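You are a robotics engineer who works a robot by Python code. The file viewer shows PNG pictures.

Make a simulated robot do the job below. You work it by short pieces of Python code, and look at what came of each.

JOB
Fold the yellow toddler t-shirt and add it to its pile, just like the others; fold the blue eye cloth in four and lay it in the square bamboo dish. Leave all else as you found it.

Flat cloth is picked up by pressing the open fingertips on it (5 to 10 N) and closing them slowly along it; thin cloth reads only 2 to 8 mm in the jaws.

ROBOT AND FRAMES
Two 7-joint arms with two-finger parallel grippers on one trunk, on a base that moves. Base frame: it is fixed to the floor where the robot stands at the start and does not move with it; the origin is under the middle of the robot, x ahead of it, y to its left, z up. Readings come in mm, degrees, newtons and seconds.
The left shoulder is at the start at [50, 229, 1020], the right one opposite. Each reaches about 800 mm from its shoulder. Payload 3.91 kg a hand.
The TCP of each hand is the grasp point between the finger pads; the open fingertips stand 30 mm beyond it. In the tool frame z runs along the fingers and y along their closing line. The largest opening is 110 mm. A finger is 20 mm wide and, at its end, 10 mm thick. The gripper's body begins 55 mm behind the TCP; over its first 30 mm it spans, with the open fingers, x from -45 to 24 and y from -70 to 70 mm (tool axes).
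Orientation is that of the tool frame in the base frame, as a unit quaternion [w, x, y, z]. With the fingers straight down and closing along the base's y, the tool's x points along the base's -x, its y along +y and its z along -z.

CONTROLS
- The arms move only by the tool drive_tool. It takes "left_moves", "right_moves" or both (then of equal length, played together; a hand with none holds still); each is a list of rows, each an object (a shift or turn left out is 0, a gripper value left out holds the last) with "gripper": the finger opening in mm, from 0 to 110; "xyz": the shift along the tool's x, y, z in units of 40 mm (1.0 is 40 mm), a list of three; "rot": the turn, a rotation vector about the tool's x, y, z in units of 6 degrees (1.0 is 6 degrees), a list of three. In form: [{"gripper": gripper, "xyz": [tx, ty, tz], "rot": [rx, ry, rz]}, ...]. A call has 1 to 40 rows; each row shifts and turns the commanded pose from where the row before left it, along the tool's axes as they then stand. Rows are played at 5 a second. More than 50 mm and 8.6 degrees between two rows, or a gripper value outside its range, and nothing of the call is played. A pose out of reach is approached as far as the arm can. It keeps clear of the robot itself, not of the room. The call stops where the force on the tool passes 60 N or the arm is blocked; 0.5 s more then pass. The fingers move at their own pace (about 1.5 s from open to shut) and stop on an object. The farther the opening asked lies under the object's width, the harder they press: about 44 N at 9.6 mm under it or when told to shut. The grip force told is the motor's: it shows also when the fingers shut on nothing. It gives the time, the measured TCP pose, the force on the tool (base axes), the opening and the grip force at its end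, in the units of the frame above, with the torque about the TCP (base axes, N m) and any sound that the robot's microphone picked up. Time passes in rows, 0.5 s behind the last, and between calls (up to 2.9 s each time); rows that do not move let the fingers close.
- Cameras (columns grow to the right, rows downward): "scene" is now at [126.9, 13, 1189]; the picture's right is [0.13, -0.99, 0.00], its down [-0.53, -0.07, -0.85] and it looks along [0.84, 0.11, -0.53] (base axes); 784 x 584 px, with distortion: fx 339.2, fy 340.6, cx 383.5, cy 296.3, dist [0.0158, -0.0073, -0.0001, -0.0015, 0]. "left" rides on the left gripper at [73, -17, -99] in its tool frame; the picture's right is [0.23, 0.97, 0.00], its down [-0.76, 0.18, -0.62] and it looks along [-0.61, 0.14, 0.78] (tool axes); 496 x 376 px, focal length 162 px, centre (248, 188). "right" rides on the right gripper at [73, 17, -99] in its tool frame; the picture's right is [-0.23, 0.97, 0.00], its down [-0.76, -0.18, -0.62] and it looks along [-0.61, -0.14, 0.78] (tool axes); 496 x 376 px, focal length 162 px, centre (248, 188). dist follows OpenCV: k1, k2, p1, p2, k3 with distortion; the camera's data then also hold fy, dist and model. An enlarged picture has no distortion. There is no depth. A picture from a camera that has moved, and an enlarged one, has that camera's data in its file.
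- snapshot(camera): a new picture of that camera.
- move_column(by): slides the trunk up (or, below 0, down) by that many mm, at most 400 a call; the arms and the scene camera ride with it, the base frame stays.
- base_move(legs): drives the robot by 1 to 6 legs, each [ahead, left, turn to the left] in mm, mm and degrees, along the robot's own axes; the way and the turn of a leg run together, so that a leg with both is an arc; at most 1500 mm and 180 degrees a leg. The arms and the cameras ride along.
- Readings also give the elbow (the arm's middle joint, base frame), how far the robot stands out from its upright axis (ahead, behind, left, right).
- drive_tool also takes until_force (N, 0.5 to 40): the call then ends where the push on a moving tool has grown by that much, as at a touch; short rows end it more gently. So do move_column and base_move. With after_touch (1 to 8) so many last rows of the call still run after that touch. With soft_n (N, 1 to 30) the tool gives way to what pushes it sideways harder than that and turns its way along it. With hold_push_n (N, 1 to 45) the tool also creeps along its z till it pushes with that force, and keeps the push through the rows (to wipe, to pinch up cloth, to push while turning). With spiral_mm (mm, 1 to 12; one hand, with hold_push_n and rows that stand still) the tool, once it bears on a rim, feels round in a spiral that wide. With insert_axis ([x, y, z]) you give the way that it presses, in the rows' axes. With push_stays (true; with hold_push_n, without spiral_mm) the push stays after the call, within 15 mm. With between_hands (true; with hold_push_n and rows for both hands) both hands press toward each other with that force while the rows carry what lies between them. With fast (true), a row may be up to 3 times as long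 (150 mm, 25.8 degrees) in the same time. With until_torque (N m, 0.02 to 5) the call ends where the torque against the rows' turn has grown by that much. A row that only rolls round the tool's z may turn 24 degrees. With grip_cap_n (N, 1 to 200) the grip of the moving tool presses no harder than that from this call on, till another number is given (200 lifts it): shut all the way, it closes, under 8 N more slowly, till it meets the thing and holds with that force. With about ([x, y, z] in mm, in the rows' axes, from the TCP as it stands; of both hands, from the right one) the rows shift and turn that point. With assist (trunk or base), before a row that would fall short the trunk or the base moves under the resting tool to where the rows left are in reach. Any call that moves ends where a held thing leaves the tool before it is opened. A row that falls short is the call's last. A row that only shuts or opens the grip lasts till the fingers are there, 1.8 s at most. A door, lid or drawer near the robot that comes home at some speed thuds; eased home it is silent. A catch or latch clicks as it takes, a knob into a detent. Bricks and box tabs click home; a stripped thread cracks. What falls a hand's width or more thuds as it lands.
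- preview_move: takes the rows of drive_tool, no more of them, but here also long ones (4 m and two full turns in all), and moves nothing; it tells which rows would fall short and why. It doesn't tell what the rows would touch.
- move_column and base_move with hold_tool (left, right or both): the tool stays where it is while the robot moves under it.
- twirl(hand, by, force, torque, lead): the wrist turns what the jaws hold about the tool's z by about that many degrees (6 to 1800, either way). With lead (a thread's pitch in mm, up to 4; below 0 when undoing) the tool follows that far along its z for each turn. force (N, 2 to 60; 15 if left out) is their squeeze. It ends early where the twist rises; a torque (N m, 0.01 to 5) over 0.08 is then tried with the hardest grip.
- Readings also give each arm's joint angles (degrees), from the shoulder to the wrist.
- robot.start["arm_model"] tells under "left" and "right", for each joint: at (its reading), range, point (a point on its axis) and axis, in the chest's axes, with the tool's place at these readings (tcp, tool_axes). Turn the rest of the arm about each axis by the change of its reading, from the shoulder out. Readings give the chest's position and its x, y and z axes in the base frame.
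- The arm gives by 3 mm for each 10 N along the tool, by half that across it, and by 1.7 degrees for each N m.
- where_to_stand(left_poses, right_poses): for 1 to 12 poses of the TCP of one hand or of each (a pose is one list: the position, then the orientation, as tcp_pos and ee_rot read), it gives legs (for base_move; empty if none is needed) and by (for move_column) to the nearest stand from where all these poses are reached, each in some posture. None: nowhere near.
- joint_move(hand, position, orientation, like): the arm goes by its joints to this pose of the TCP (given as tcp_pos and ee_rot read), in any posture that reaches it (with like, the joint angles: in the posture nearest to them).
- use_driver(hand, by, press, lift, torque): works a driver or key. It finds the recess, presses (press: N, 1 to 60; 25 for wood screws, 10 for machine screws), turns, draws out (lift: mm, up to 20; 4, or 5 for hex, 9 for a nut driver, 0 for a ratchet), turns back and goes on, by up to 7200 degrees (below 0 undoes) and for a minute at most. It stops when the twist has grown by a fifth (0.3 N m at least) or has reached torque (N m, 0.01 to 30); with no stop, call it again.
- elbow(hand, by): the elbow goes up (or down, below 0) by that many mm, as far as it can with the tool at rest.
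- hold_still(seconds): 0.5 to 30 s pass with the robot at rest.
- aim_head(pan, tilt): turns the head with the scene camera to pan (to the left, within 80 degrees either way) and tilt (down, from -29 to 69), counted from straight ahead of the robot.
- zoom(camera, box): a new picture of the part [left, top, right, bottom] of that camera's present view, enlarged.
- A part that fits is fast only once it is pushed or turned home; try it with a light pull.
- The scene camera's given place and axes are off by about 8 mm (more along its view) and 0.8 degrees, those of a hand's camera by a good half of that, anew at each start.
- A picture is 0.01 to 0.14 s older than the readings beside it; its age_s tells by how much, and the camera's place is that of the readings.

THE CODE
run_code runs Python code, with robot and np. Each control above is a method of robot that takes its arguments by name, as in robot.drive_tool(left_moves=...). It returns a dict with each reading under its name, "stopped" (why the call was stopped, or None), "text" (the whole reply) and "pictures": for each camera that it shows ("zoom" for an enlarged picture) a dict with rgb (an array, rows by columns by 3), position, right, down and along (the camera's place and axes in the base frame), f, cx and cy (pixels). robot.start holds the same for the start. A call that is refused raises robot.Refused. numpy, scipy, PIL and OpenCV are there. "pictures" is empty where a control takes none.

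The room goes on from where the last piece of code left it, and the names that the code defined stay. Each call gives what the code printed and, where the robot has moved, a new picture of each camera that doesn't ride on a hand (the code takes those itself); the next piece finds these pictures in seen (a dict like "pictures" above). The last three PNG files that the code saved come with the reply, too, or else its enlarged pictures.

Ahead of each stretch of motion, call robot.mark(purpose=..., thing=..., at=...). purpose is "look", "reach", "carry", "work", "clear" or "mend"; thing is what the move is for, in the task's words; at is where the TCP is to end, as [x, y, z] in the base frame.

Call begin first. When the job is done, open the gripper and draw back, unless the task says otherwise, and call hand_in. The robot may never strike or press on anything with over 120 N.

Request:
begin()

```text
The code runs in /workdir/runs/start0.
time: 0.0
left_tcp_pos: [402.7, 106.0, 958.4]
left_ee_rot: [-0.003, -0.003, 1.0, -0.003]
left_ft_force: [0.0, 0.0, 0.0]
left_moment: [0.0, 0.0, 0.0]
left_opening: 110.2
left_finger_force: 0.1
left_joint angles: [107.3, 34.3, -86.7, 106.9, -72.0, 97.8, -105.4]
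left_elbow: [304.8, 386.9, 1099.9]
right_tcp_pos: [389.0, -278.6, 1020.1]
right_ee_rot: [0.0, -0.002, 1.0, 0.001]
right_ft_force: [0.0, 0.0, 0.0]
right_moment: [0.0, 0.0, 0.0]
right_opening: 110.2
right_finger_force: 0.1
right_joint angles: [-21.1, 132.0, 37.4, 107.8, -50.4, 86.4, -142.2]
right_elbow: [143.0, -451.1, 1216.1]
trunk travel left (down, up): [-240.0, 263.0]
robot x, y, heading: [0.6, -0.1, -0.2]
stands out: [450.0, 300.0, 450.0, 530.0]
chest position: [-0.0, -0.0, 1019.6]
chest axes: [[1.0, 0.0, 0.0], [0.0, 1.0, 0.0], [0.0, 0.0, 1.0]]
head pan, tilt: [7.6, 32.0]
at 0 s; pictures: scene
```

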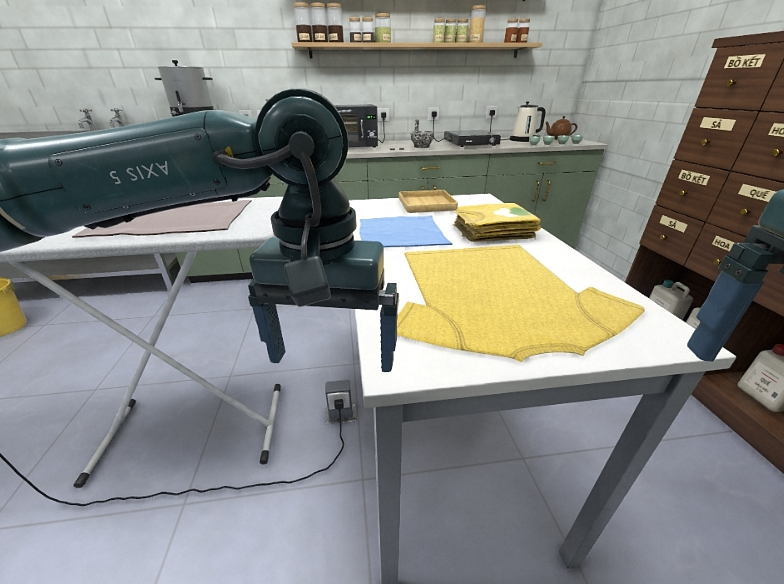

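```python
import json
print({k:v for k,v in robot.start.items() if k not in ('pictures','text','arm_model')})
print(robot.start['arm_model'])
p=robot.start['pictures']['scene']
print({k:v for k,v in p.items() if k!='rgb'})
from PIL import Image
z1=robot.zoom(camera='scene',box=[440,185,560,260])
z2=robot.zoom(camera='scene',box=[380,220,660,380])
z3=robot.zoom(camera='scene',box=[340,170,500,270])
print({k:v for k,v in z1['pictures']['zoom'].items() if k!='rgb'})
```

```text
{'stopped': None, 'time': 0.0, 'left_tcp_pos': [402.7, 106.0, 958.4], 'left_ee_rot': [-0.003, -0.003, 1.0, -0.003], 'left_ft_force': [0.0, 0.0, 0.0], 'left_moment': [0.0, 0.0, 0.0], 'left_opening': 110.2, 'left_finger_force': 0.1, 'left_joint angles': [107.3, 34.3, -86.7, 106.9, -72.0, 97.8, -105.4], 'left_elbow': [304.8, 386.9, 1099.9], 'right_tcp_pos': [389.0, -278.6, 1020.1], 'right_ee_rot': [0.0, -0.002, 1.0, 0.001], 'right_ft_force': [0.0, 0.0, 0.0], 'right_moment': [0.0, 0.0, 0.0], 'right_opening': 110.2, 'right_finger_force': 0.1, 'right_joint angles': [-21.1, 132.0, 37.4, 107.8, -50.4, 86.4, -142.2], 'right_elbow': [143.0, -451.1, 1216.1], 'trunk travel left (down, up)': [-240.0, 263.0], 'robot x, y, heading': [0.6, -0.1, -0.2], 'stands out': [450.0, 300.0, 450.0, 530.0], 'chest position': [-0.0, -0.0, 1019.6], 'chest axes': [[1.0, 0.0, 0.0], [0.0, 1.0, 0.0], [0.0, 0.0, 1.0]], 'head pan, tilt': [7.6, 32.0]}
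{'left': {'at': [107.28, 34.29, -86.75, 106.88, -72.01, 97.79, -105.39], 'range': [[-66.0, 170.0], [-23.0, 147.0], [-147.0, 147.0], [2.0, 144.0], [-164.0, 164.0], [-115.0, 115.0], [-172.0, 172.0]], 'point': [[50.0, 164.6, 0.0], [50.0, 229.0, 0.0], [123.4, 281.4, 22.8], [305.0, 387.2, 80.5], [348.9, 301.7, 100.0], [403.7, 107.3, 128.6], [403.4, 106.9, 73.7]], 'axis': [[0.0, -1.0, 0.0], [-0.2971, 0.0, 0.9548], [-0.7889, -0.5634, -0.2455], [0.3272, -0.0469, -0.9438], [-0.2687, 0.9529, -0.1405], [0.9627, 0.2705, -0.0069], [0.0053, 0.0067, 1.0]], 'slides': [False, False, False, False, False, False, False], 'tcp': [402.7, 106.0, -61.3], 'tool_axes': [[-1.0, -0.0053, 0.0053], [-0.0054, 1.0, -0.0067], [-0.0053, -0.0067, -1.0]]}, 'right': {'at': [-21.1, 131.95, 37.43, 107.8, -50.44, 86.42, -142.2], 'range': [[-66.0, 170.0], [-23.0, 147.0], [-147.0, 147.0], [2.0, 144.0], [-164.0, 164.0], [-115.0, 115.0], [-172.0, 172.0]], 'point': [[50.0, -164.6, 0.0], [50.0, -229.0, 0.0], [72.4, -298.2, 58.0], [142.7, -451.4, 196.1], [228.3, -404.1, 202.9], [388.8, -278.8, 190.4], [388.9, -278.8, 135.4]], 'axis': [[0.0, -1.0, 0.0], [-0.9329, 0.0, 0.36], [0.2407, -0.7437, 0.6237], [-0.3544, 0.5309, 0.7698], [0.7868, 0.6142, -0.0614], [-0.6154, 0.7883, 0.0004], [0.0006, 0.001, -1.0]], 'slides': [False, False, False, False, False, False, False], 'tcp': [388.9, -278.6, 0.4], 'tool_axes': [[-1.0, -0.0031, -0.0006], [-0.0031, 1.0, 0.001], [0.0006, 0.001, -1.0]]}}
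{'position': array([ 126.9,   13. , 1189. ]), 'right': array([ 0.132 , -0.9912,  0.    ]), 'down': array([-0.5251, -0.0699, -0.8482]), 'along': array([ 0.8408,  0.112 , -0.5297]), 'f': 339.2, 'cx': 383.5, 'cy': 296.3, 'fy': 340.6, 'dist': array([ 0.0158, -0.0073, -0.0001, -0.0015,  0.    ]), 'model': 'radial', 'age_s': 0.048}
{'position': array([ 126.9,   13. , 1189. ]), 'right': array([ 0.132 , -0.9912,  0.    ]), 'down': array([-0.5251, -0.0699, -0.8482]), 'along': array([ 0.8408,  0.112 , -0.5297]), 'f': 2220.3, 'cx': -369.6, 'cy': 772.5, 'age_s': 0.048}
at 0 s; pictures: 002_zoom.png, 003_zoom.png, 004_zoom.png
```

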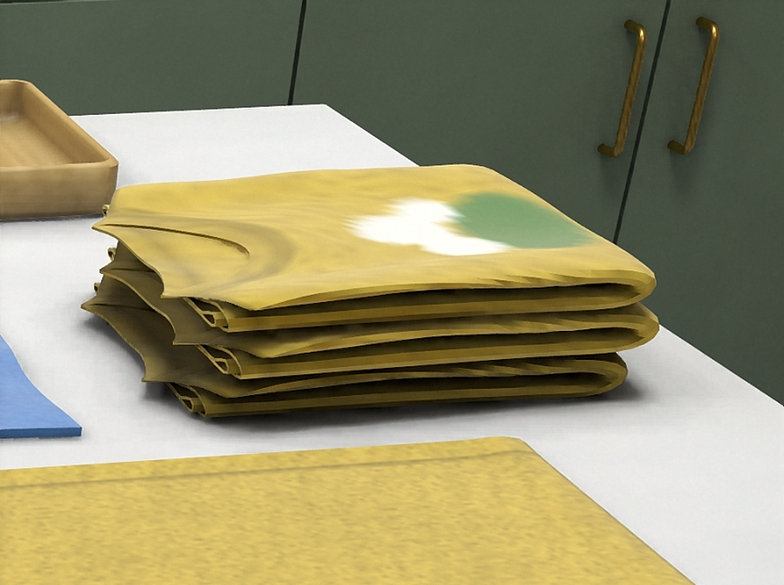

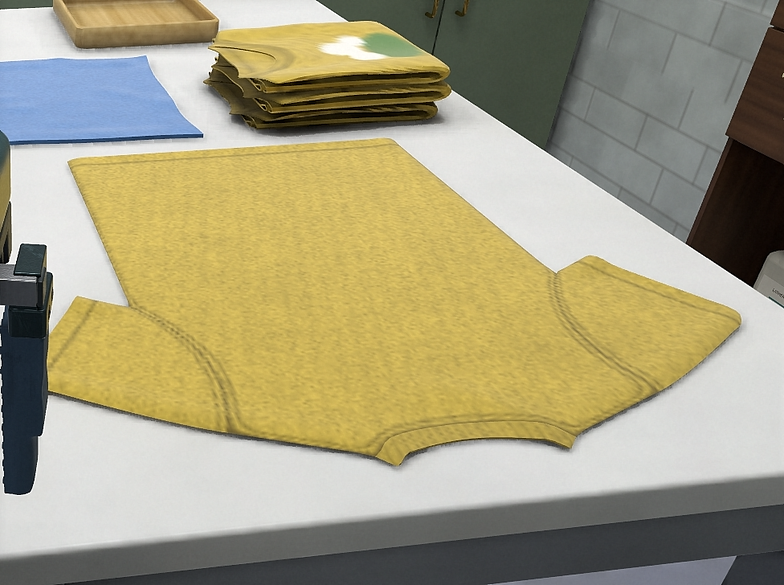

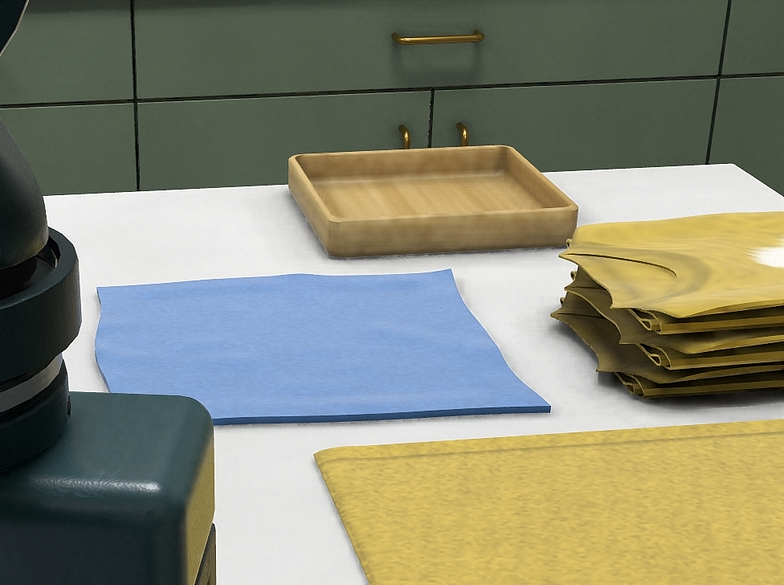

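```python
import cv2
def save(p,name,scale=1):
    im=Image.fromarray(np.asarray(p['rgb']).astype(np.uint8))
    if scale!=1: im=im.resize((int(im.width*scale),int(im.height*scale)),Image.LANCZOS)
    im.save(name)
S0=robot.start['pictures']['scene']
L0=robot.snapshot(camera='left')['pictures']['left']
R0=robot.snapshot(camera='right')['pictures']['right']
for q in (L0,R0): print({k:v for k,v in q.items() if k!='rgb'})
save(L0,'l0.png',2);save(R0,'r0.png',2);save(S0,'s0.png',2)
```

```text
{'position': array([ 329.9,   88.6, 1057.4]), 'right': array([-0.232 ,  0.9727, -0.0051]), 'down': array([0.7649, 0.1857, 0.6167]), 'along': array([ 0.6008,  0.1393, -0.7872]), 'f': 162.5, 'cx': 248.0, 'cy': 188.0, 'age_s': 0.044}
{'position': array([ 315.7, -261.7, 1119.6]), 'right': array([2.245e-01, 9.744e-01, 6.000e-04]), 'down': array([ 0.7626, -0.176 ,  0.6224]), 'along': array([ 0.6066, -0.1393, -0.7826]), 'f': 162.5, 'cx': 248.0, 'cy': 188.0, 'age_s': 0.033}
at 0 s; pictures: l0.png, r0.png, s0.png
```

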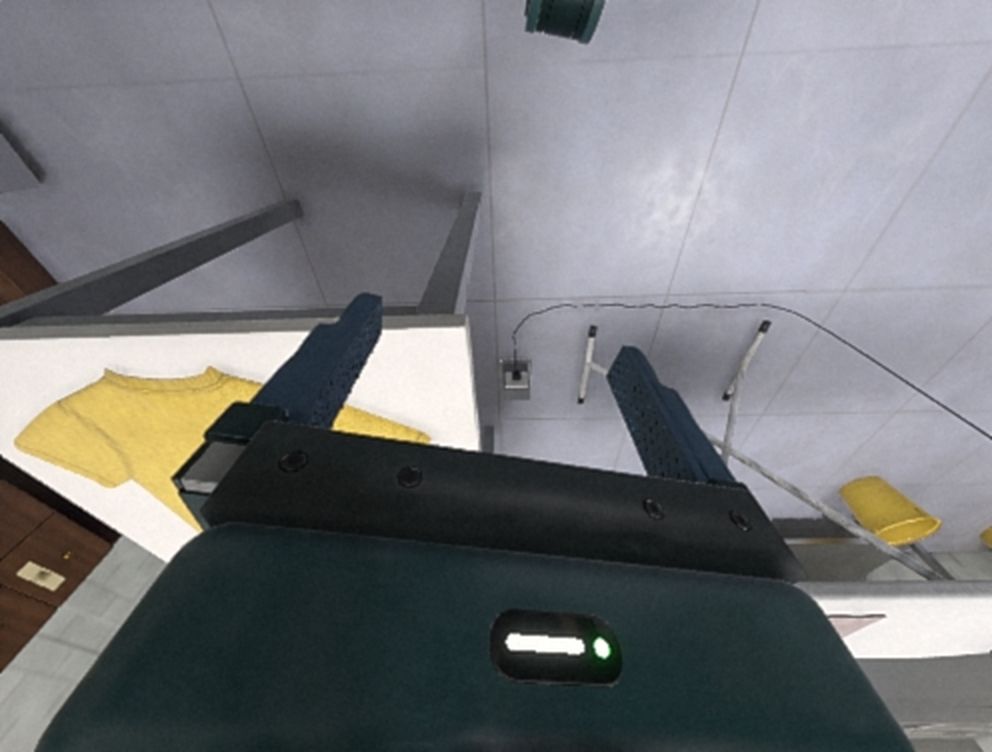

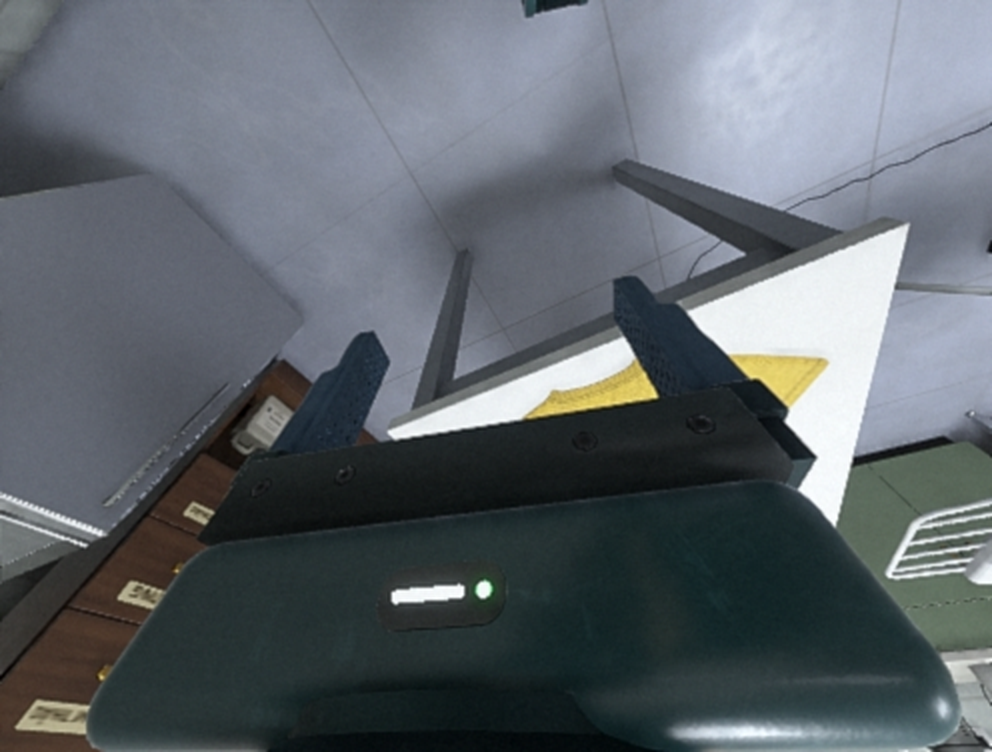

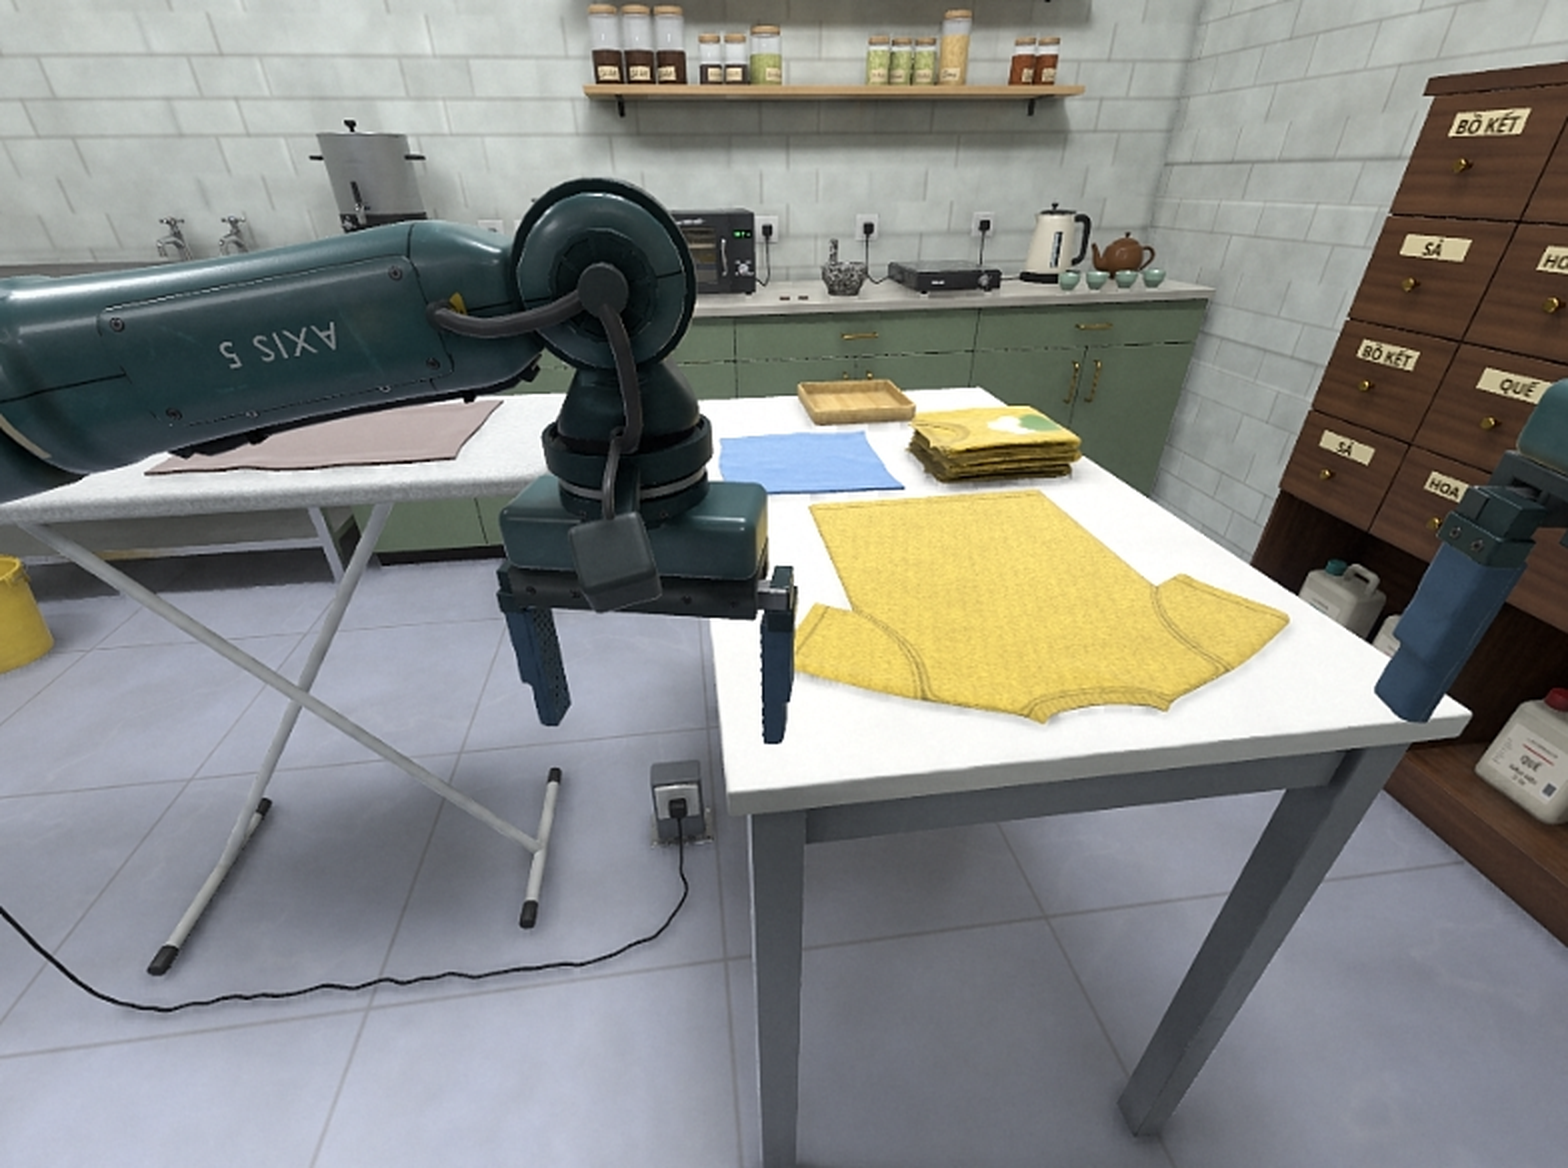

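```python
def ray(p,u,v):
    f=p['f'];fy=p.get('fy',f)
    if 'dist' in p and p['dist'] is not None:
        K=np.array([[f,0,p['cx']],[0,fy,p['cy']],[0,0,1.]])
        x,y=cv2.undistortPoints(np.array([[[u,v]]],float),K,np.array(p['dist'],float))[0,0]
    else: x,y=(u-p['cx'])/f,(v-p['cy'])/fy
    d=x*np.array(p['right'])+y*np.array(p['down'])+np.array(p['along'])
    return np.array(p['position'],float),d/np.linalg.norm(d)
def onz(p,u,v,z):
    o,d=ray(p,u,v);return o+d*(z-o[2])/d[2]
def tri(obs):
    A=np.zeros((3,3));b=np.zeros(3);rs=[ray(*o) for o in obs]
    for o,d in rs:
        M=np.eye(3)-np.outer(d,d);A+=M;b+=M@o
    X=np.linalg.solve(A,b)
    return X,[round(float(np.linalg.norm(np.cross(X-o,d))),1) for o,d in rs]
def proj(p,X):
    X=np.atleast_2d(np.array(X,float))-np.array(p['position'])
    x=X@np.array(p['right']);y=X@np.array(p['down']);z=X@np.array(p['along'])
    x=x/z;y=y/z
    if 'dist' in p and p['dist'] is not None:
        k1,k2,p1,p2,k3=p['dist'];r2=x*x+y*y;c=1+k1*r2+k2*r2*r2+k3*r2**3
        x,y=x*c+2*p1*x*y+p2*(r2+2*x*x),y*c+p1*(r2+2*y*y)+2*p2*x*y
    return np.stack([x*p['f']+p['cx'],y*p.get('fy',p['f'])+p['cy']],-1)
np.set_printoptions(precision=1,suppress=True)
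h=lambda p,u,v:(p,u/2-.25,v/2-.25)
print(tri([h(S0,727,794),h(L0,466,326),h(R0,908,224)]))
print(tri([h(S0,1471,712),h(R0,388,430)]))
print(tri([h(S0,1043,722),h(L0,212,367),h(R0,637,359)]))
print(tri([h(S0,1168,709),h(L0,107,369),h(R0,552,390)]))
print(tri([h(S0,1288,618),h(L0,15,443)]))
print(tri([h(S0,1180,574),h(L0,110,487)]))
print(tri([h(L0,430,437),h(R0,828,359)]))
```

```text
(array([476.7,  92.7, 793.6]), [5.2, 3.7, 2.0])
(array([ 586.7, -465.9,  838.2]), [0.6, 0.6])
(array([ 579.3, -149.9,  797.8]), [9.1, 7.1, 3.8])
(array([ 609.3, -257.3,  796. ]), [10.4, 7.6, 5.2])
(array([ 821.9, -475.7,  766.1]), [0.6, 0.6])
(array([ 899.5, -389.6,  771.1]), [0.0, 0.0])
(array([629.9,  78.8, 800. ]), [2.0, 2.0])
at 0 s; pictures: none, as the robot has not moved
```

```python
def topview(p,z,xr,yr,res=1.0,grid=50,name=None,pts=None):
    xs=np.arange(xr[1],xr[0],-res);ys=np.arange(yr[1],yr[0],-res)
    Xg,Yg=np.meshgrid(xs,ys,indexing='ij')
    P=np.stack([Xg.ravel(),Yg.ravel(),np.full(Xg.size,z)],-1)
    uv=proj(p,P).astype(np.float32).reshape(*Xg.shape,2)
    im=cv2.remap(np.asarray(p['rgb']).astype(np.uint8),uv[...,0],uv[...,1],cv2.INTER_CUBIC)
    im=np.ascontiguousarray(im)
    if grid:
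        ov=im.copy()
        for x in np.arange(np.ceil(xr[0]/grid)*grid,xr[1],grid):
            r=int(round((xr[1]-x)/res));cv2.line(ov,(0,r),(im.shape[1],r),(255,0,0),1)
        for y in np.arange(np.ceil(yr[0]/grid)*grid,yr[1],grid):
            c=int(round((yr[1]-y)/res));cv2.line(ov,(c,0),(c,im.shape[0]),(255,0,0),1)
        im=cv2.addWeighted(ov,.3,im,.7,0)
        for x in np.arange(np.ceil(xr[0]/grid)*grid,xr[1],grid):
            r=int(round((xr[1]-x)/res));cv2.putText(im,str(int(x)),(2,r-2),0,.4,(200,0,0),1)
        for y in np.arange(np.ceil(yr[0]/grid)*grid,yr[1],grid):
            c=int(round((yr[1]-y)/res));cv2.putText(im,str(int(y)),(c+2,12),0,.4,(200,0,0),1)
    if pts is not None:
        for q in pts: cv2.circle(im,(int(round((yr[1]-q[1])/res)),int(round((xr[1]-q[0])/res))),4,(255,0,255),1)
    if name: Image.fromarray(im).save(name)
    return im
Z0=robot.zoom(camera='scene',box=[340,150,760,420])['pictures']['zoom']
topview(Z0,795,(420,1800),(-650,250),1.2,100,'top0.png')
for n,(u,v) in dict(tNL=(727,794),tNR=(1471,712),tFR=(980,387),hemL=(810,507),hemR=(1040,491),apL=(853,610),apR=(1155,586),slLf=(815,604),slRf=(1180,574),slRn=(1288,618),shL=(925,698),shR=(1227,670),cL=(1043,722),cR=(1168,709)).items():
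    print(n,onz(S0,u/2-.25,v/2-.25,797))
```

```text
tNL [468.   88.6 797. ]
tNR [ 639.9 -522.   797. ]
tFR [1618.1 -240.7  797. ]
hemL [976.2  67.5 797. ]
hemR [1073.2 -255.   797. ]
apL [727.9   2.5 797. ]
apR [ 820.4 -327.5  797. ]
slLf [734.2  42.9 797. ]
slRf [ 851.6 -364.6  797. ]
slRn [ 772.  -440.5  797. ]
shL [596.3 -63.5 797. ]
shR [ 673.  -341.6  797. ]
cL [ 578.7 -159.4  797. ]
cR [ 609.6 -268.5  797. ]
at 0 s; pictures: top0.png
```

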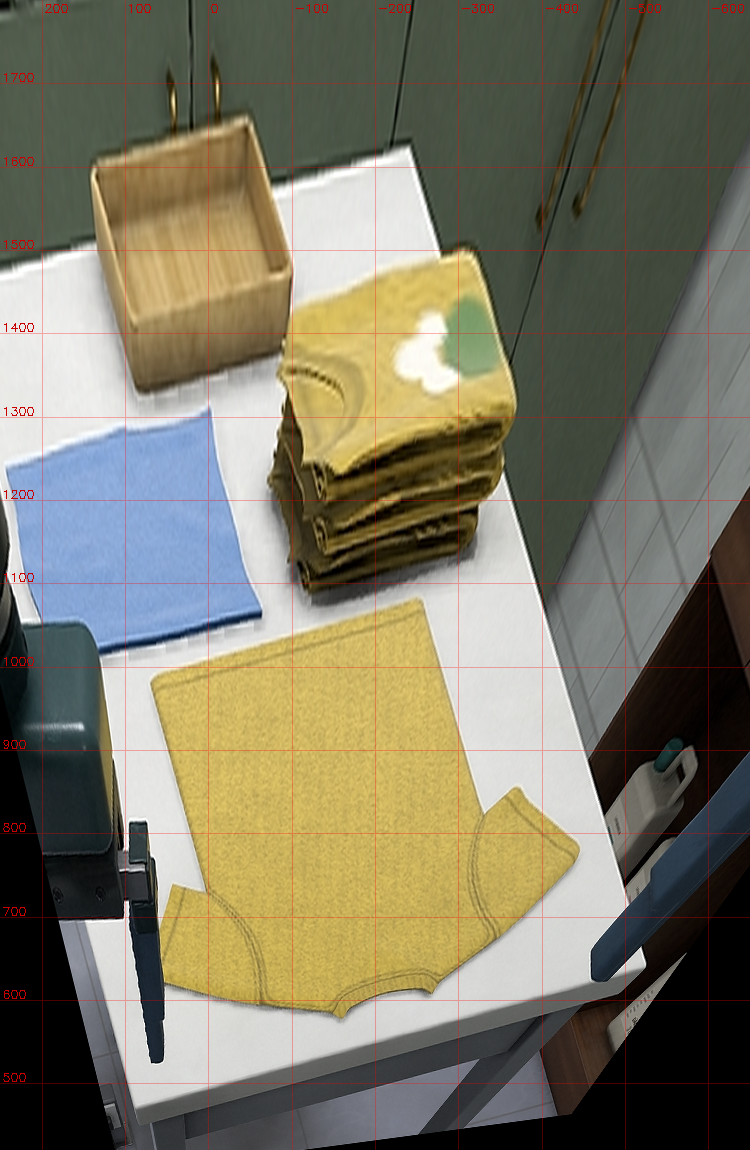

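```python
topview(S0,0,(0,3500),(-2200,2200),4,500,'floor0.png')
th=np.radians(15.8);U=np.array([np.cos(th),np.sin(th),0]);V=np.array([-np.sin(th),np.cos(th),0]);O=np.array([468,88.6,0])
def uv(P): P=np.array(P)-O;return np.array([P@U,P@V,P[2]])
for n,(u,v,z) in dict(sock=(340,420,0),ib1=(82,484,0),ib2=(265,462,0),ib3=(132,405,0),ib4=(277,390,0),legR=(572,567,0),cab=(784,465,0),cab2=(697,395,0),counter=(220,280,0),counter2=(370,272,0),cable1=(343,445,0),cable2=(290,483,0),cable3=(85,505,0),cable4=(0,455,0),tFR=(490,193.5,797),tNR=(735.5,356,797)).items():
    P=onz(S0,u,v,z);print(n,P,uv(P))
for u,v in [(0,250),(260,238),(280,198),(100,207)]:
    for z in (800,850,900): print(u,v,z,uv(onz(S0,u,v,z)))
a=robot.zoom(camera='scene',box=[0,150,400,450]);b=robot.zoom(camera='scene',box=[480,130,784,400])
save(a['pictures']['zoom'],'a.png');save(b['pictures']['zoom'],'b.png')
```

```text
sock [1027.1  315.9    0. ] [599.9  66.5   0. ]
ib1 [ 652.7 1144.     0. ] [465.1 965.2   0. ]
ib2 [811.1 546.7   0. ] [454.9 347.4   0. ]
ib3 [ 987.9 1230.6    0. ] [811.2 957.3   0. ]
ib4 [1149.4  641.2    0. ] [806.2 346.2   0. ]
legR [ 621.7 -474.5    0. ] [  -5.4 -583.7    0. ]
cab [ 1050.6 -1355.6     0. ] [  167.3 -1548.3     0. ]
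cab2 [ 1372.3 -1247.2     0. ] [  506.4 -1531.5     0. ]
counter [2076.9 1447.9    0. ] [1918.3  869.9    0. ]
counter2 [2339.2  409.4    0. ] [1887.8 -200.8    0. ]
cable1 [916.1 276.6   0. ] [482.3  58.9   0. ]
cable2 [748.2 426.5   0. ] [361.7 248.9   0. ]
cable3 [ 591.4 1073.2    0. ] [386.8 913.7   0. ]
cable4 [ 709.6 1544.8    0. ] [ 629.  1335.4    0. ]
tFR [1614.3 -241.3  797. ] [1013.2 -629.6  797. ]
tNR [ 639.2 -522.   797. ] [  -1.5 -634.2  797. ]
0 250 800 [651.5 930.2 800. ]
0 250 850 [522.9 813.2 850. ]
0 250 900 [394.4 696.2 900. ]
260 238 800 [642.1 247.2 800. ]
260 238 850 [514.7 218.  850. ]
260 238 900 [387.3 188.8 900. ]
280 198 800 [1058.3  234.8  800. ]
280 198 850 [877.4 207.2 850. ]
280 198 900 [696.6 179.6 900. ]
100 207 800 [1025.1  870.5  800. ]
100 207 850 [848.5 761.2 850. ]
100 207 900 [671.9 651.9 900. ]
at 0 s; pictures: floor0.png, a.png, b.png
```

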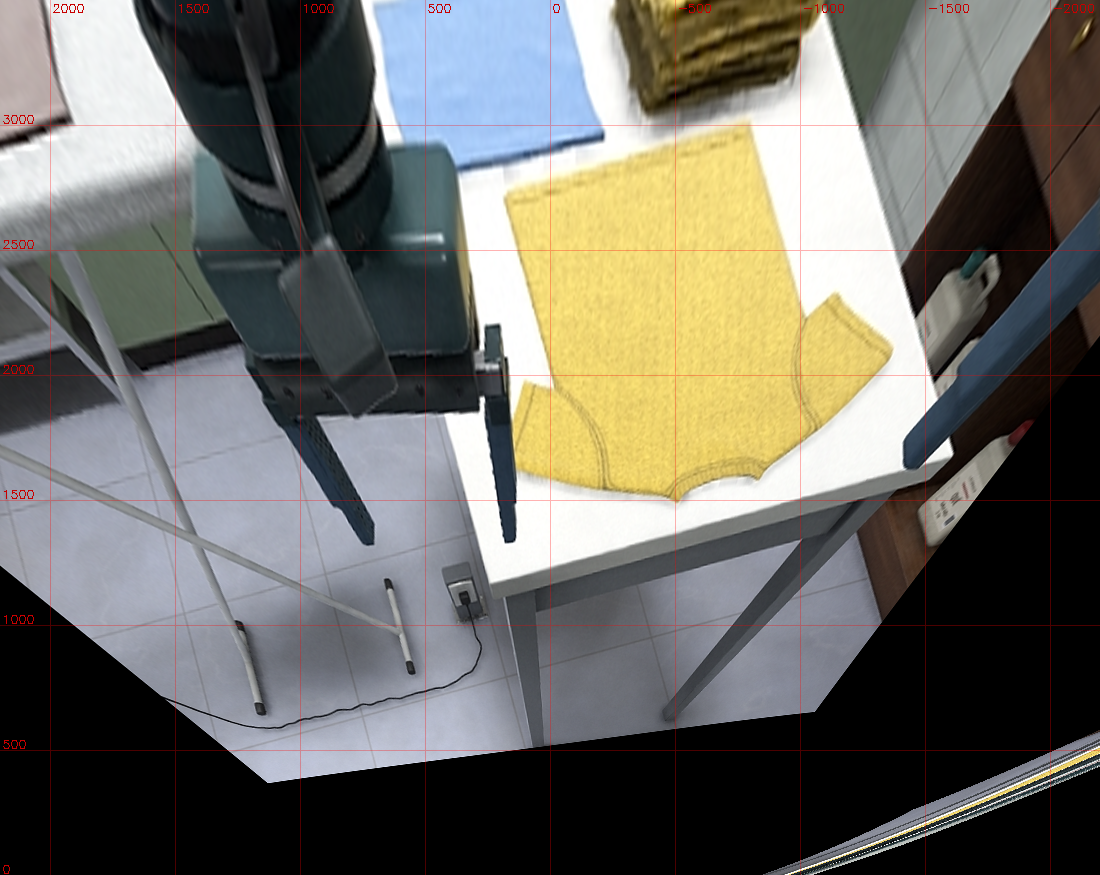

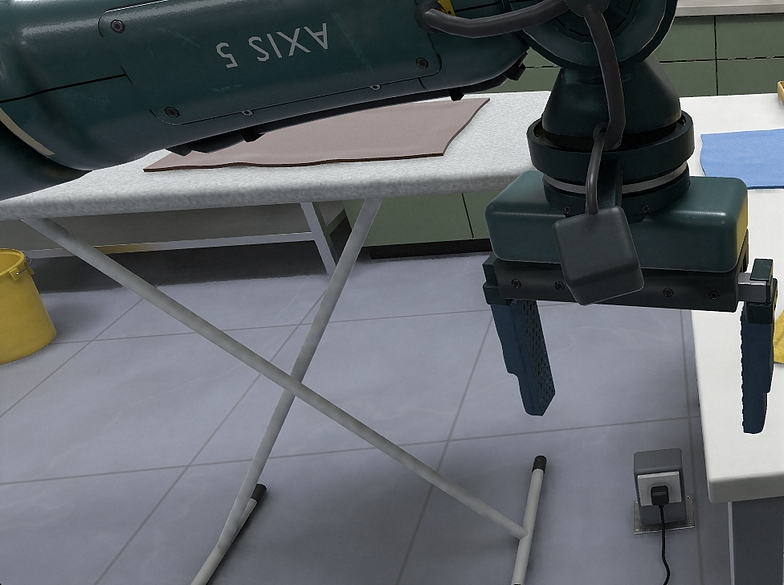

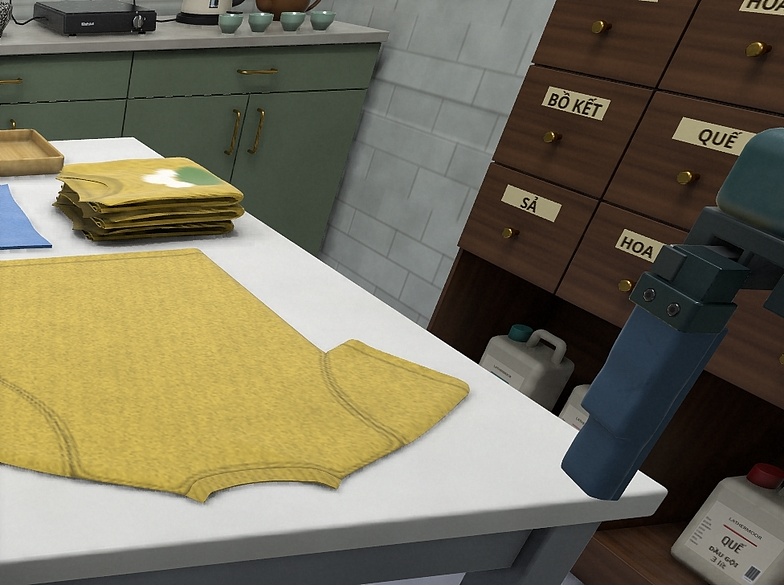

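```python
from scipy.spatial.transform import Rotation as Rot
def W(u,v,z): return O+U*u+V*v+np.array([0,0,z])
def Rdown(yaw_deg,tilt=0):
    # fingers down; yaw = heading of -tool x ; tilt>0 leans fingers toward that heading
    R=np.array([[-1,0,0],[0,1,0],[0,0,-1.]]).T
    return Rot.from_euler('z',yaw_deg,degrees=True).as_matrix()@Rot.from_euler('y',-tilt,degrees=True).as_matrix()@R
def quat(R): q=Rot.from_matrix(R).as_quat();return [float(q[3]),float(q[0]),float(q[1]),float(q[2])]
def Rq(q): return Rot.from_quat([q[1],q[2],q[3],q[0]]).as_matrix()
def pose(P,R): return [float(x) for x in P]+quat(R)
def stand(**k):
    r=robot.where_to_stand(**k);print(r.get('text'))
    if r.get('legs'):
        x=np.zeros(2);hd=0
        for a,l,t in r['legs']:
            c,s=np.cos(np.radians(hd)),np.sin(np.radians(hd));x+=[c*a-s*l,s*a+c*l];hd+=t
        print('  -> uv',uv([x[0],x[1],0]),'heading rel',hd-15.8)
    return r
for n,(u,v) in dict(hemL=(810,507),hemR=(1040,491),apL=(853,610),apR=(1155,586),slLf=(815,604),slRf=(1180,574),slRn=(1288,618),shL=(925,698),shR=(1227,670),cL=(1043,722),cR=(1168,709),b1=(720,438),b2=(863,432),b3=(903,487)).items():
    print(n,uv(onz(S0,u/2-.25,v/2-.25,797)))
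print('left cam base piece',onz(L0,282,20,0),onz(L0,282,20,100),onz(R0,277,7,0),onz(R0,277,7,100))
print('grey box',uv(onz(R0,150,162,0)),uv(onz(R0,76,87,0)))
stand(left_poses=[pose(W(470,-170,825),Rdown(16))])
stand(right_poses=[pose(W(650,-480,900),Rdown(106))])
stand(right_poses=[pose(W(650,-80,825),Rdown(106))])
stand(right_poses=[pose(W(920,-330,845),Rdown(106))])
```

```text
hemL [ 483.3 -158.7  797. ]
hemR [ 488.8 -495.4  797. ]
apL [ 226.7 -153.6  797. ]
apR [ 225.8 -496.3  797. ]
slLf [ 243.7 -116.4  797. ]
slRf [ 245.7 -540.6  797. ]
slRn [ 148.5 -591.9  797. ]
shL [  82.  -181.3  797. ]
shR [  80.1 -469.7  797. ]
cL [  39.  -268.7  797. ]
cR [  39.  -382.2  797. ]
b1 [778.7 -60.5 797. ]
b2 [ 774.2 -311.3  797. ]
b3 [ 531.1 -305.8  797. ]
left cam base piece [153.  200.5   0. ] [169.7 189.9 100. ] [161.9 -86.7   0. ] [ 175.6 -102.4  100. ]
grey box [  -57.  -1269.2     0. ] [ -615.1 -1245.4     0. ]
legs: [[300.0, -225.0, 0.0], [0.0, 0.0, -60.0]]
by: 0.0
  -> uv [-247. -256.    0.] heading rel -75.8
legs: [[975.0, -600.0, 0.0], [0.0, 0.0, 90.0]]
by: 0.0
  -> uv [ 300.4 -800.6    0. ] heading rel 74.2
legs: [[525.0, 450.0, 0.0], [0.0, 0.0, 15.0]]
by: 0.0
  -> uv [153.2 332.2   0. ] heading rel -0.8000000000000007
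legs: [[1200.0, -525.0, 0.0], [0.0, 0.0, 90.0]]
by: 0.0
  -> uv [ 537.3 -789.7    0. ] heading rel 74.2
at 0 s; pictures: scene
```

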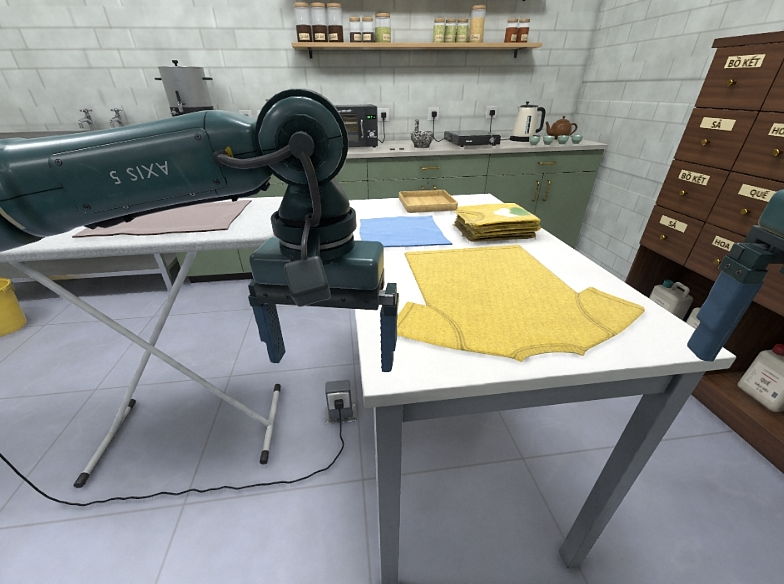

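```python
robot.mark(purpose='look',thing='aisle to the right of the table',at=[389,-278.6,1020])
r=robot.aim_head(pan=-55,tilt=50)
S1=robot.snapshot(camera='scene')['pictures']['scene']
print({k:v for k,v in S1.items() if k!='rgb'})
save(S1,'s1.png',2)
```

```text
{'position': array([  77.4,  -68.5, 1160.1]), 'right': array([-0.8, -0.6,  0. ]), 'down': array([-0.4,  0.6, -0.6]), 'along': array([ 0.4, -0.5, -0.8]), 'f': 339.2, 'cx': 383.5, 'cy': 296.3, 'fy': 340.6, 'dist': array([ 0., -0., -0., -0.,  0.]), 'model': 'radial', 'age_s': 0.04}
at 2 s; pictures: scene, s1.png
```

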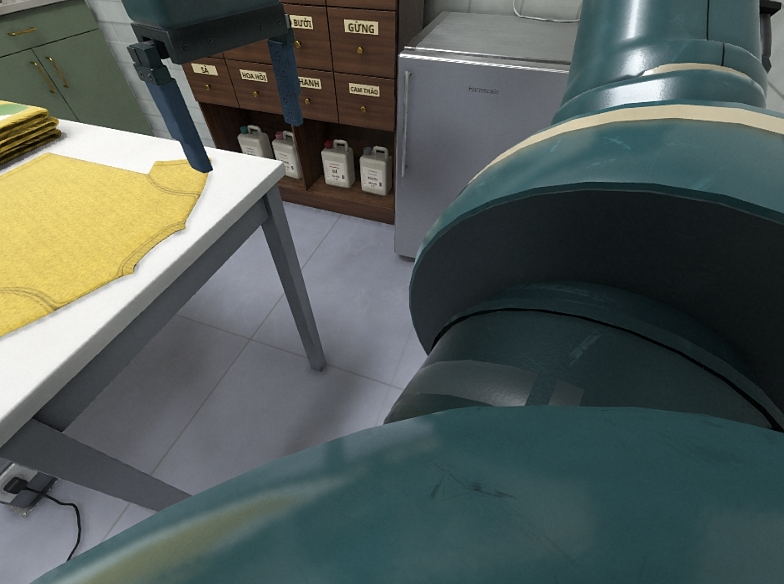

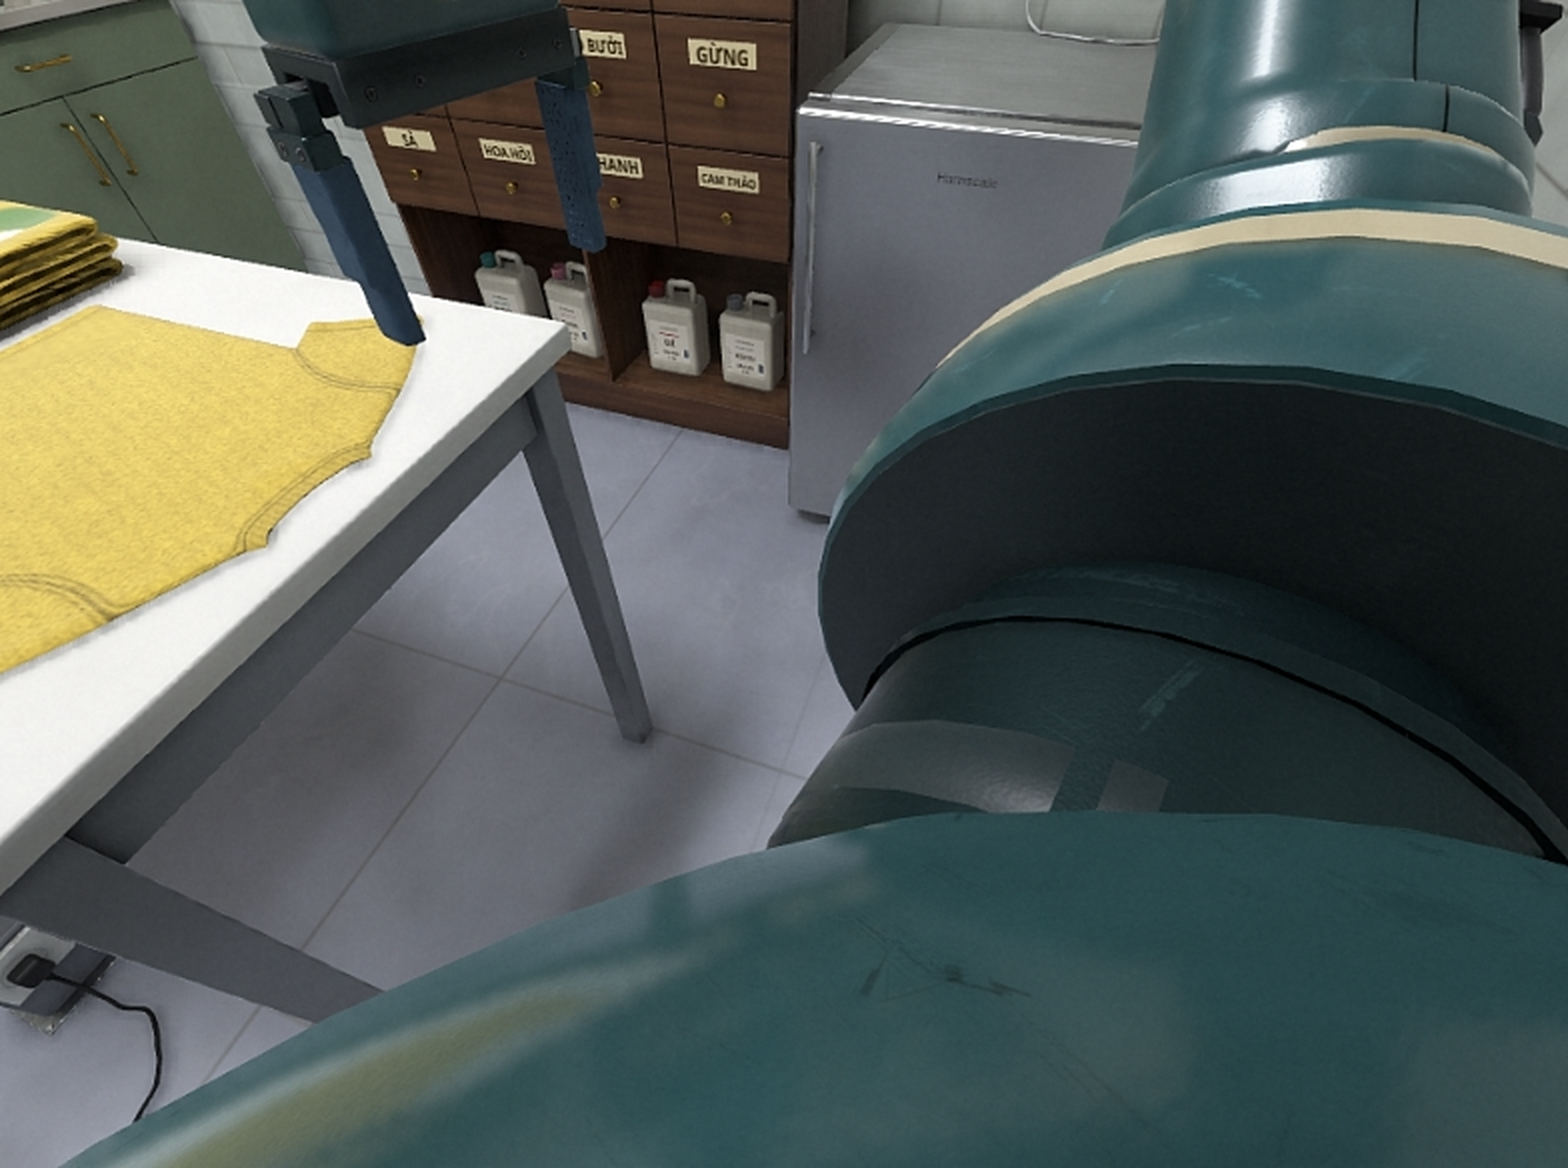

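```python
np.set_printoptions(precision=2,suppress=True)
for n,(u,v,z) in dict(fr_bot=(790,505,25),fr_foot=(812,520,0),leg=(636,741,0),leg2=(651,730,0),cab1=(788,450,0),cab2=(567,401,0),tNR=(567,324,797),hemR=(100,307,797),cL=(268,545,797),cR=(370,456,797)).items():
    P=onz(S1,u/2,v/2,z);print(n,P,uv(P))
print(uv(tri([h(S1,790,505),h(R0,300,325)])[0]),tri([h(S1,790,505),h(R0,300,325)]))
print(uv(tri([h(S1,797,110),h(R0,103,533)])[0]),tri([h(S1,797,110),h(R0,103,533)]))
print(tri([h(S1,567,324),h(R0,388,430),h(S0,1471,712)]))
print(tri([h(S1,636,741),h(R0,460,250),h(S0,1140,1135),h(L0,300,208)]))
import io,contextlib
def q(hand,u,v,z,yaw,tilt=0):
    r=robot.where_to_stand(**{hand+'_poses':[pose(W(u,v,z),Rdown(yaw+15.8,tilt))]})
    if not r.get('legs'): print(hand,u,v,r['text']);return
    x=np.zeros(2);hd=0
    for a,l,t in r['legs']:
        c,s=np.cos(np.radians(hd)),np.sin(np.radians(hd));x+=[c*a-s*l,s*a+c*l];hd+=t
    print(hand,(u,v,z),'-> uv',uv([x[0],x[1],0])[:2].round(),'hd',round(hd-15.8),'by',r['by'])
for u,v in [(470,-170),(470,-480),(540,-300),(650,-300),(770,-300),(770,-80),(540,-80),(650,-480)]:
    q('left',u,v,825,0);q('right',u,v,825,0)
```

```text
fr_bot [  737.51 -1107.2     25.  ] [  -66.26 -1224.      25.  ]
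fr_foot [  678.18 -1116.61     0.  ] [ -125.91 -1216.9      0.  ]
leg [ 628.97 -425.2     0.  ] [  14.99 -538.22    0.  ]
leg2 [ 621.16 -458.73    0.  ] [  -1.65 -568.35    0.  ]
cab1 [  876.85 -1306.79     0.  ] [   13.47 -1453.99     0.  ]
cab2 [ 1526.63 -1122.68     0.  ] [  688.82 -1453.76     0.  ]
tNR [ 629.23 -494.58  797.  ] [  -3.65 -605.04  797.  ]
hemR [1053.85 -234.17  797.  ] [ 475.83 -470.09  797.  ]
cL [ 578.14 -144.27  797.  ] [  42.57 -254.06  797.  ]
cR [ 607.31 -248.78  797.  ] [  42.19 -362.57  797.  ]
[  -43.76 -1312.89   -52.99] (array([  783.37, -1186.6 ,   -52.99]), [6.3, 6.3])
[  -82.65 -1134.12   857.19] (array([  697.27, -1025.18,   857.19]), [0.6, 0.6])
(array([ 598.13, -474.1 ,  824.64]), [7.5, 1.9, 6.1])
(array([ 652.77, -463.19,  -49.73]), [21.8, 12.8, 27.1, 22.9])
left (470, -170, 825) -> uv [-247. -256.] hd -76 by 0.0
right (470, -170, 825) -> uv [153. 332.] hd -16 by 0.0
left (470, -480, 825) -> uv [ 187. -925.] hd -16 by 0.0
right (470, -480, 825) -> uv [-247. -256.] hd 44 by 0.0
left (540, -300, 825) -> uv [ 187. -925.] hd -16 by 0.0
right (540, -300, 825) -> uv [153. 332.] hd 14 by 0.0
left (650, -300, 825) -> uv [ 280. -873.] hd -16 by 0.0
right (650, -300, 825) -> uv [153. 332.] hd 14 by 0.0
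left (770, -300, 825) -> uv [ 300. -801.] hd -16 by -100.0
right (770, -300, 825) -> uv [ 537. -790.] hd 74 by 0.0
left (770, -80, 825) -> uv [153. 332.] hd -106 by 0.0
right (770, -80, 825) -> uv [153. 332.] hd 44 by 0.0
left (540, -80, 825) -> uv [-12. 301.] hd -76 by 0.0
right (540, -80, 825) -> uv [153. 332.] hd -16 by 0.0
left (650, -480, 825) -> uv [ 187. -925.] hd -16 by 0.0
right (650, -480, 825) -> uv [ 300. -801.] hd 74 by 0.0
at 2 s; pictures: scene
```

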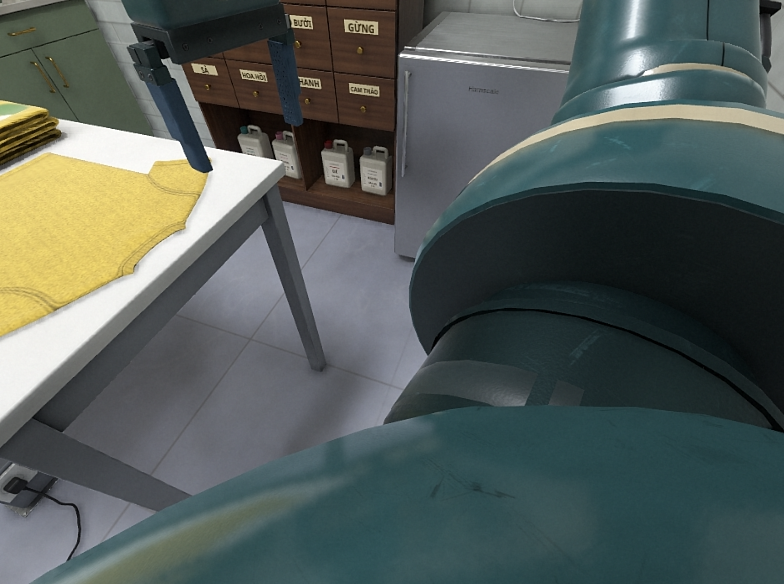

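```python
za=robot.zoom(camera='scene',box=[240,130,440,400])['pictures']['zoom'];save(za,'a.png')
zb=robot.zoom(camera='left',box=[200,0,360,120])['pictures']['zoom'];save(zb,'b.png')
zc=robot.zoom(camera='right',box=[100,0,400,225])['pictures']['zoom'];save(zc,'c.png')
print(za['rgb'].shape,zb['rgb'].shape,zc['rgb'].shape)
```

```text
(585, 784, 3) (376, 496, 3) (376, 496, 3)
at 2 s; pictures: a.png, b.png, c.png
```

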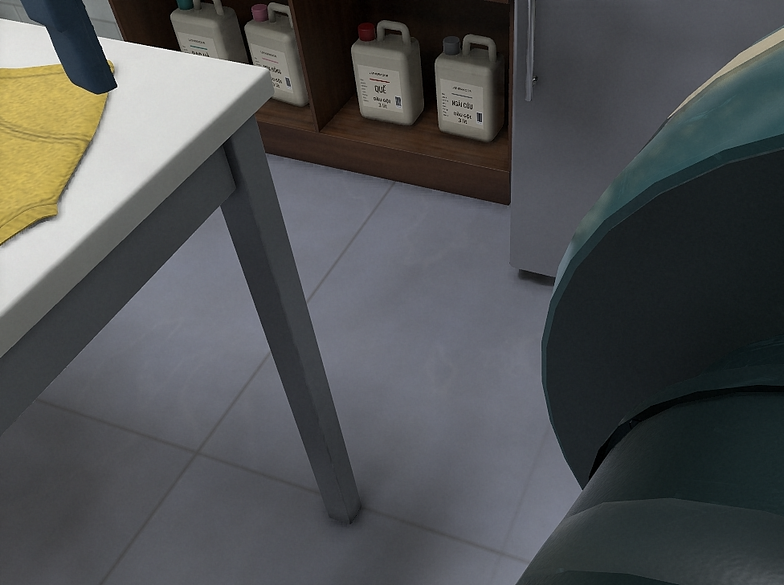

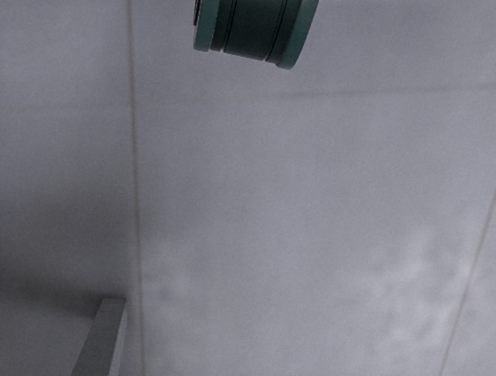

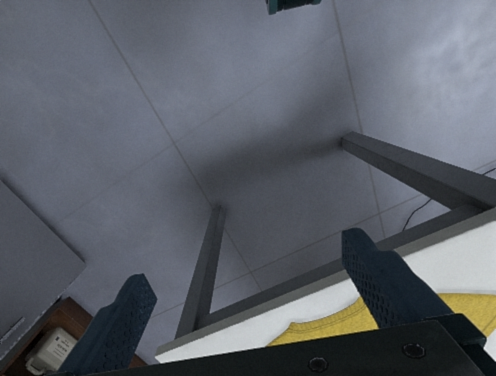

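```python
def crops(items,name,half=16,sc=8,cols=6):
    tiles=[]
    for p,u,v,lab in items:
        im=np.asarray(p['rgb']).astype(np.uint8)
        M=np.array([[sc,0,-(u-half)*sc],[0,sc,-(v-half)*sc]],float)
        t=cv2.warpAffine(im,M,(2*half*sc,2*half*sc),flags=cv2.INTER_CUBIC)
        cv2.drawMarker(t,(half*sc,half*sc),(255,0,0),cv2.MARKER_CROSS,14,1)
        cv2.putText(t,lab,(3,14),0,.5,(255,0,255),1);tiles.append(t)
    while len(tiles)%cols: tiles.append(np.zeros_like(tiles[0]))
    Image.fromarray(np.vstack([np.hstack(tiles[i:i+cols]) for i in range(0,len(tiles),cols)])).save(name)
PIC=dict(S0=S0,S1=S1,L0=L0,R0=R0)
raw={
'tNL':dict(S0=(727,794),L0=(466,326),R0=(908,224)),
'tNR':dict(S0=(1471,712),R0=(388,430),S1=(567,324)),
'cL':dict(S0=(1046,722),L0=(212,367),S1=(268,545)),
'cR':dict(S0=(1168,709),L0=(107,369),R0=(552,390),S1=(370,456)),
'slRn':dict(S0=(1288,618),L0=(15,443)),
'slRf':dict(S0=(1180,574),L0=(110,487),S1=(310,323)),
'slLn':dict(L0=(430,437),R0=(828,359)),
'hemR':dict(S0=(1040,491),S1=(100,307)),
'tile1':dict(S0=(1045,917),S1=(503,677),R0=(411,174)),
'knob':dict(S0=(1326,475),S1=(414,175)),
'handle':dict(S0=(1094,327),S1=(45,65)),
'frb':dict(S1=(790,505),R0=(302,320)),
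'legR':dict(S0=(1140,1135),S1=(636,741),R0=(462,250),L0=(298,201)),
}
obs={k:{c:(a/2-.25,b/2-.25) for c,(a,b) in d.items()} for k,d in raw.items()}
crops([(PIC[c],*obs[k][c],k+' '+c) for k in obs for c in obs[k]],'a.png',half=12,sc=9,cols=7)
```

```text
at 2 s; pictures: a.png
```

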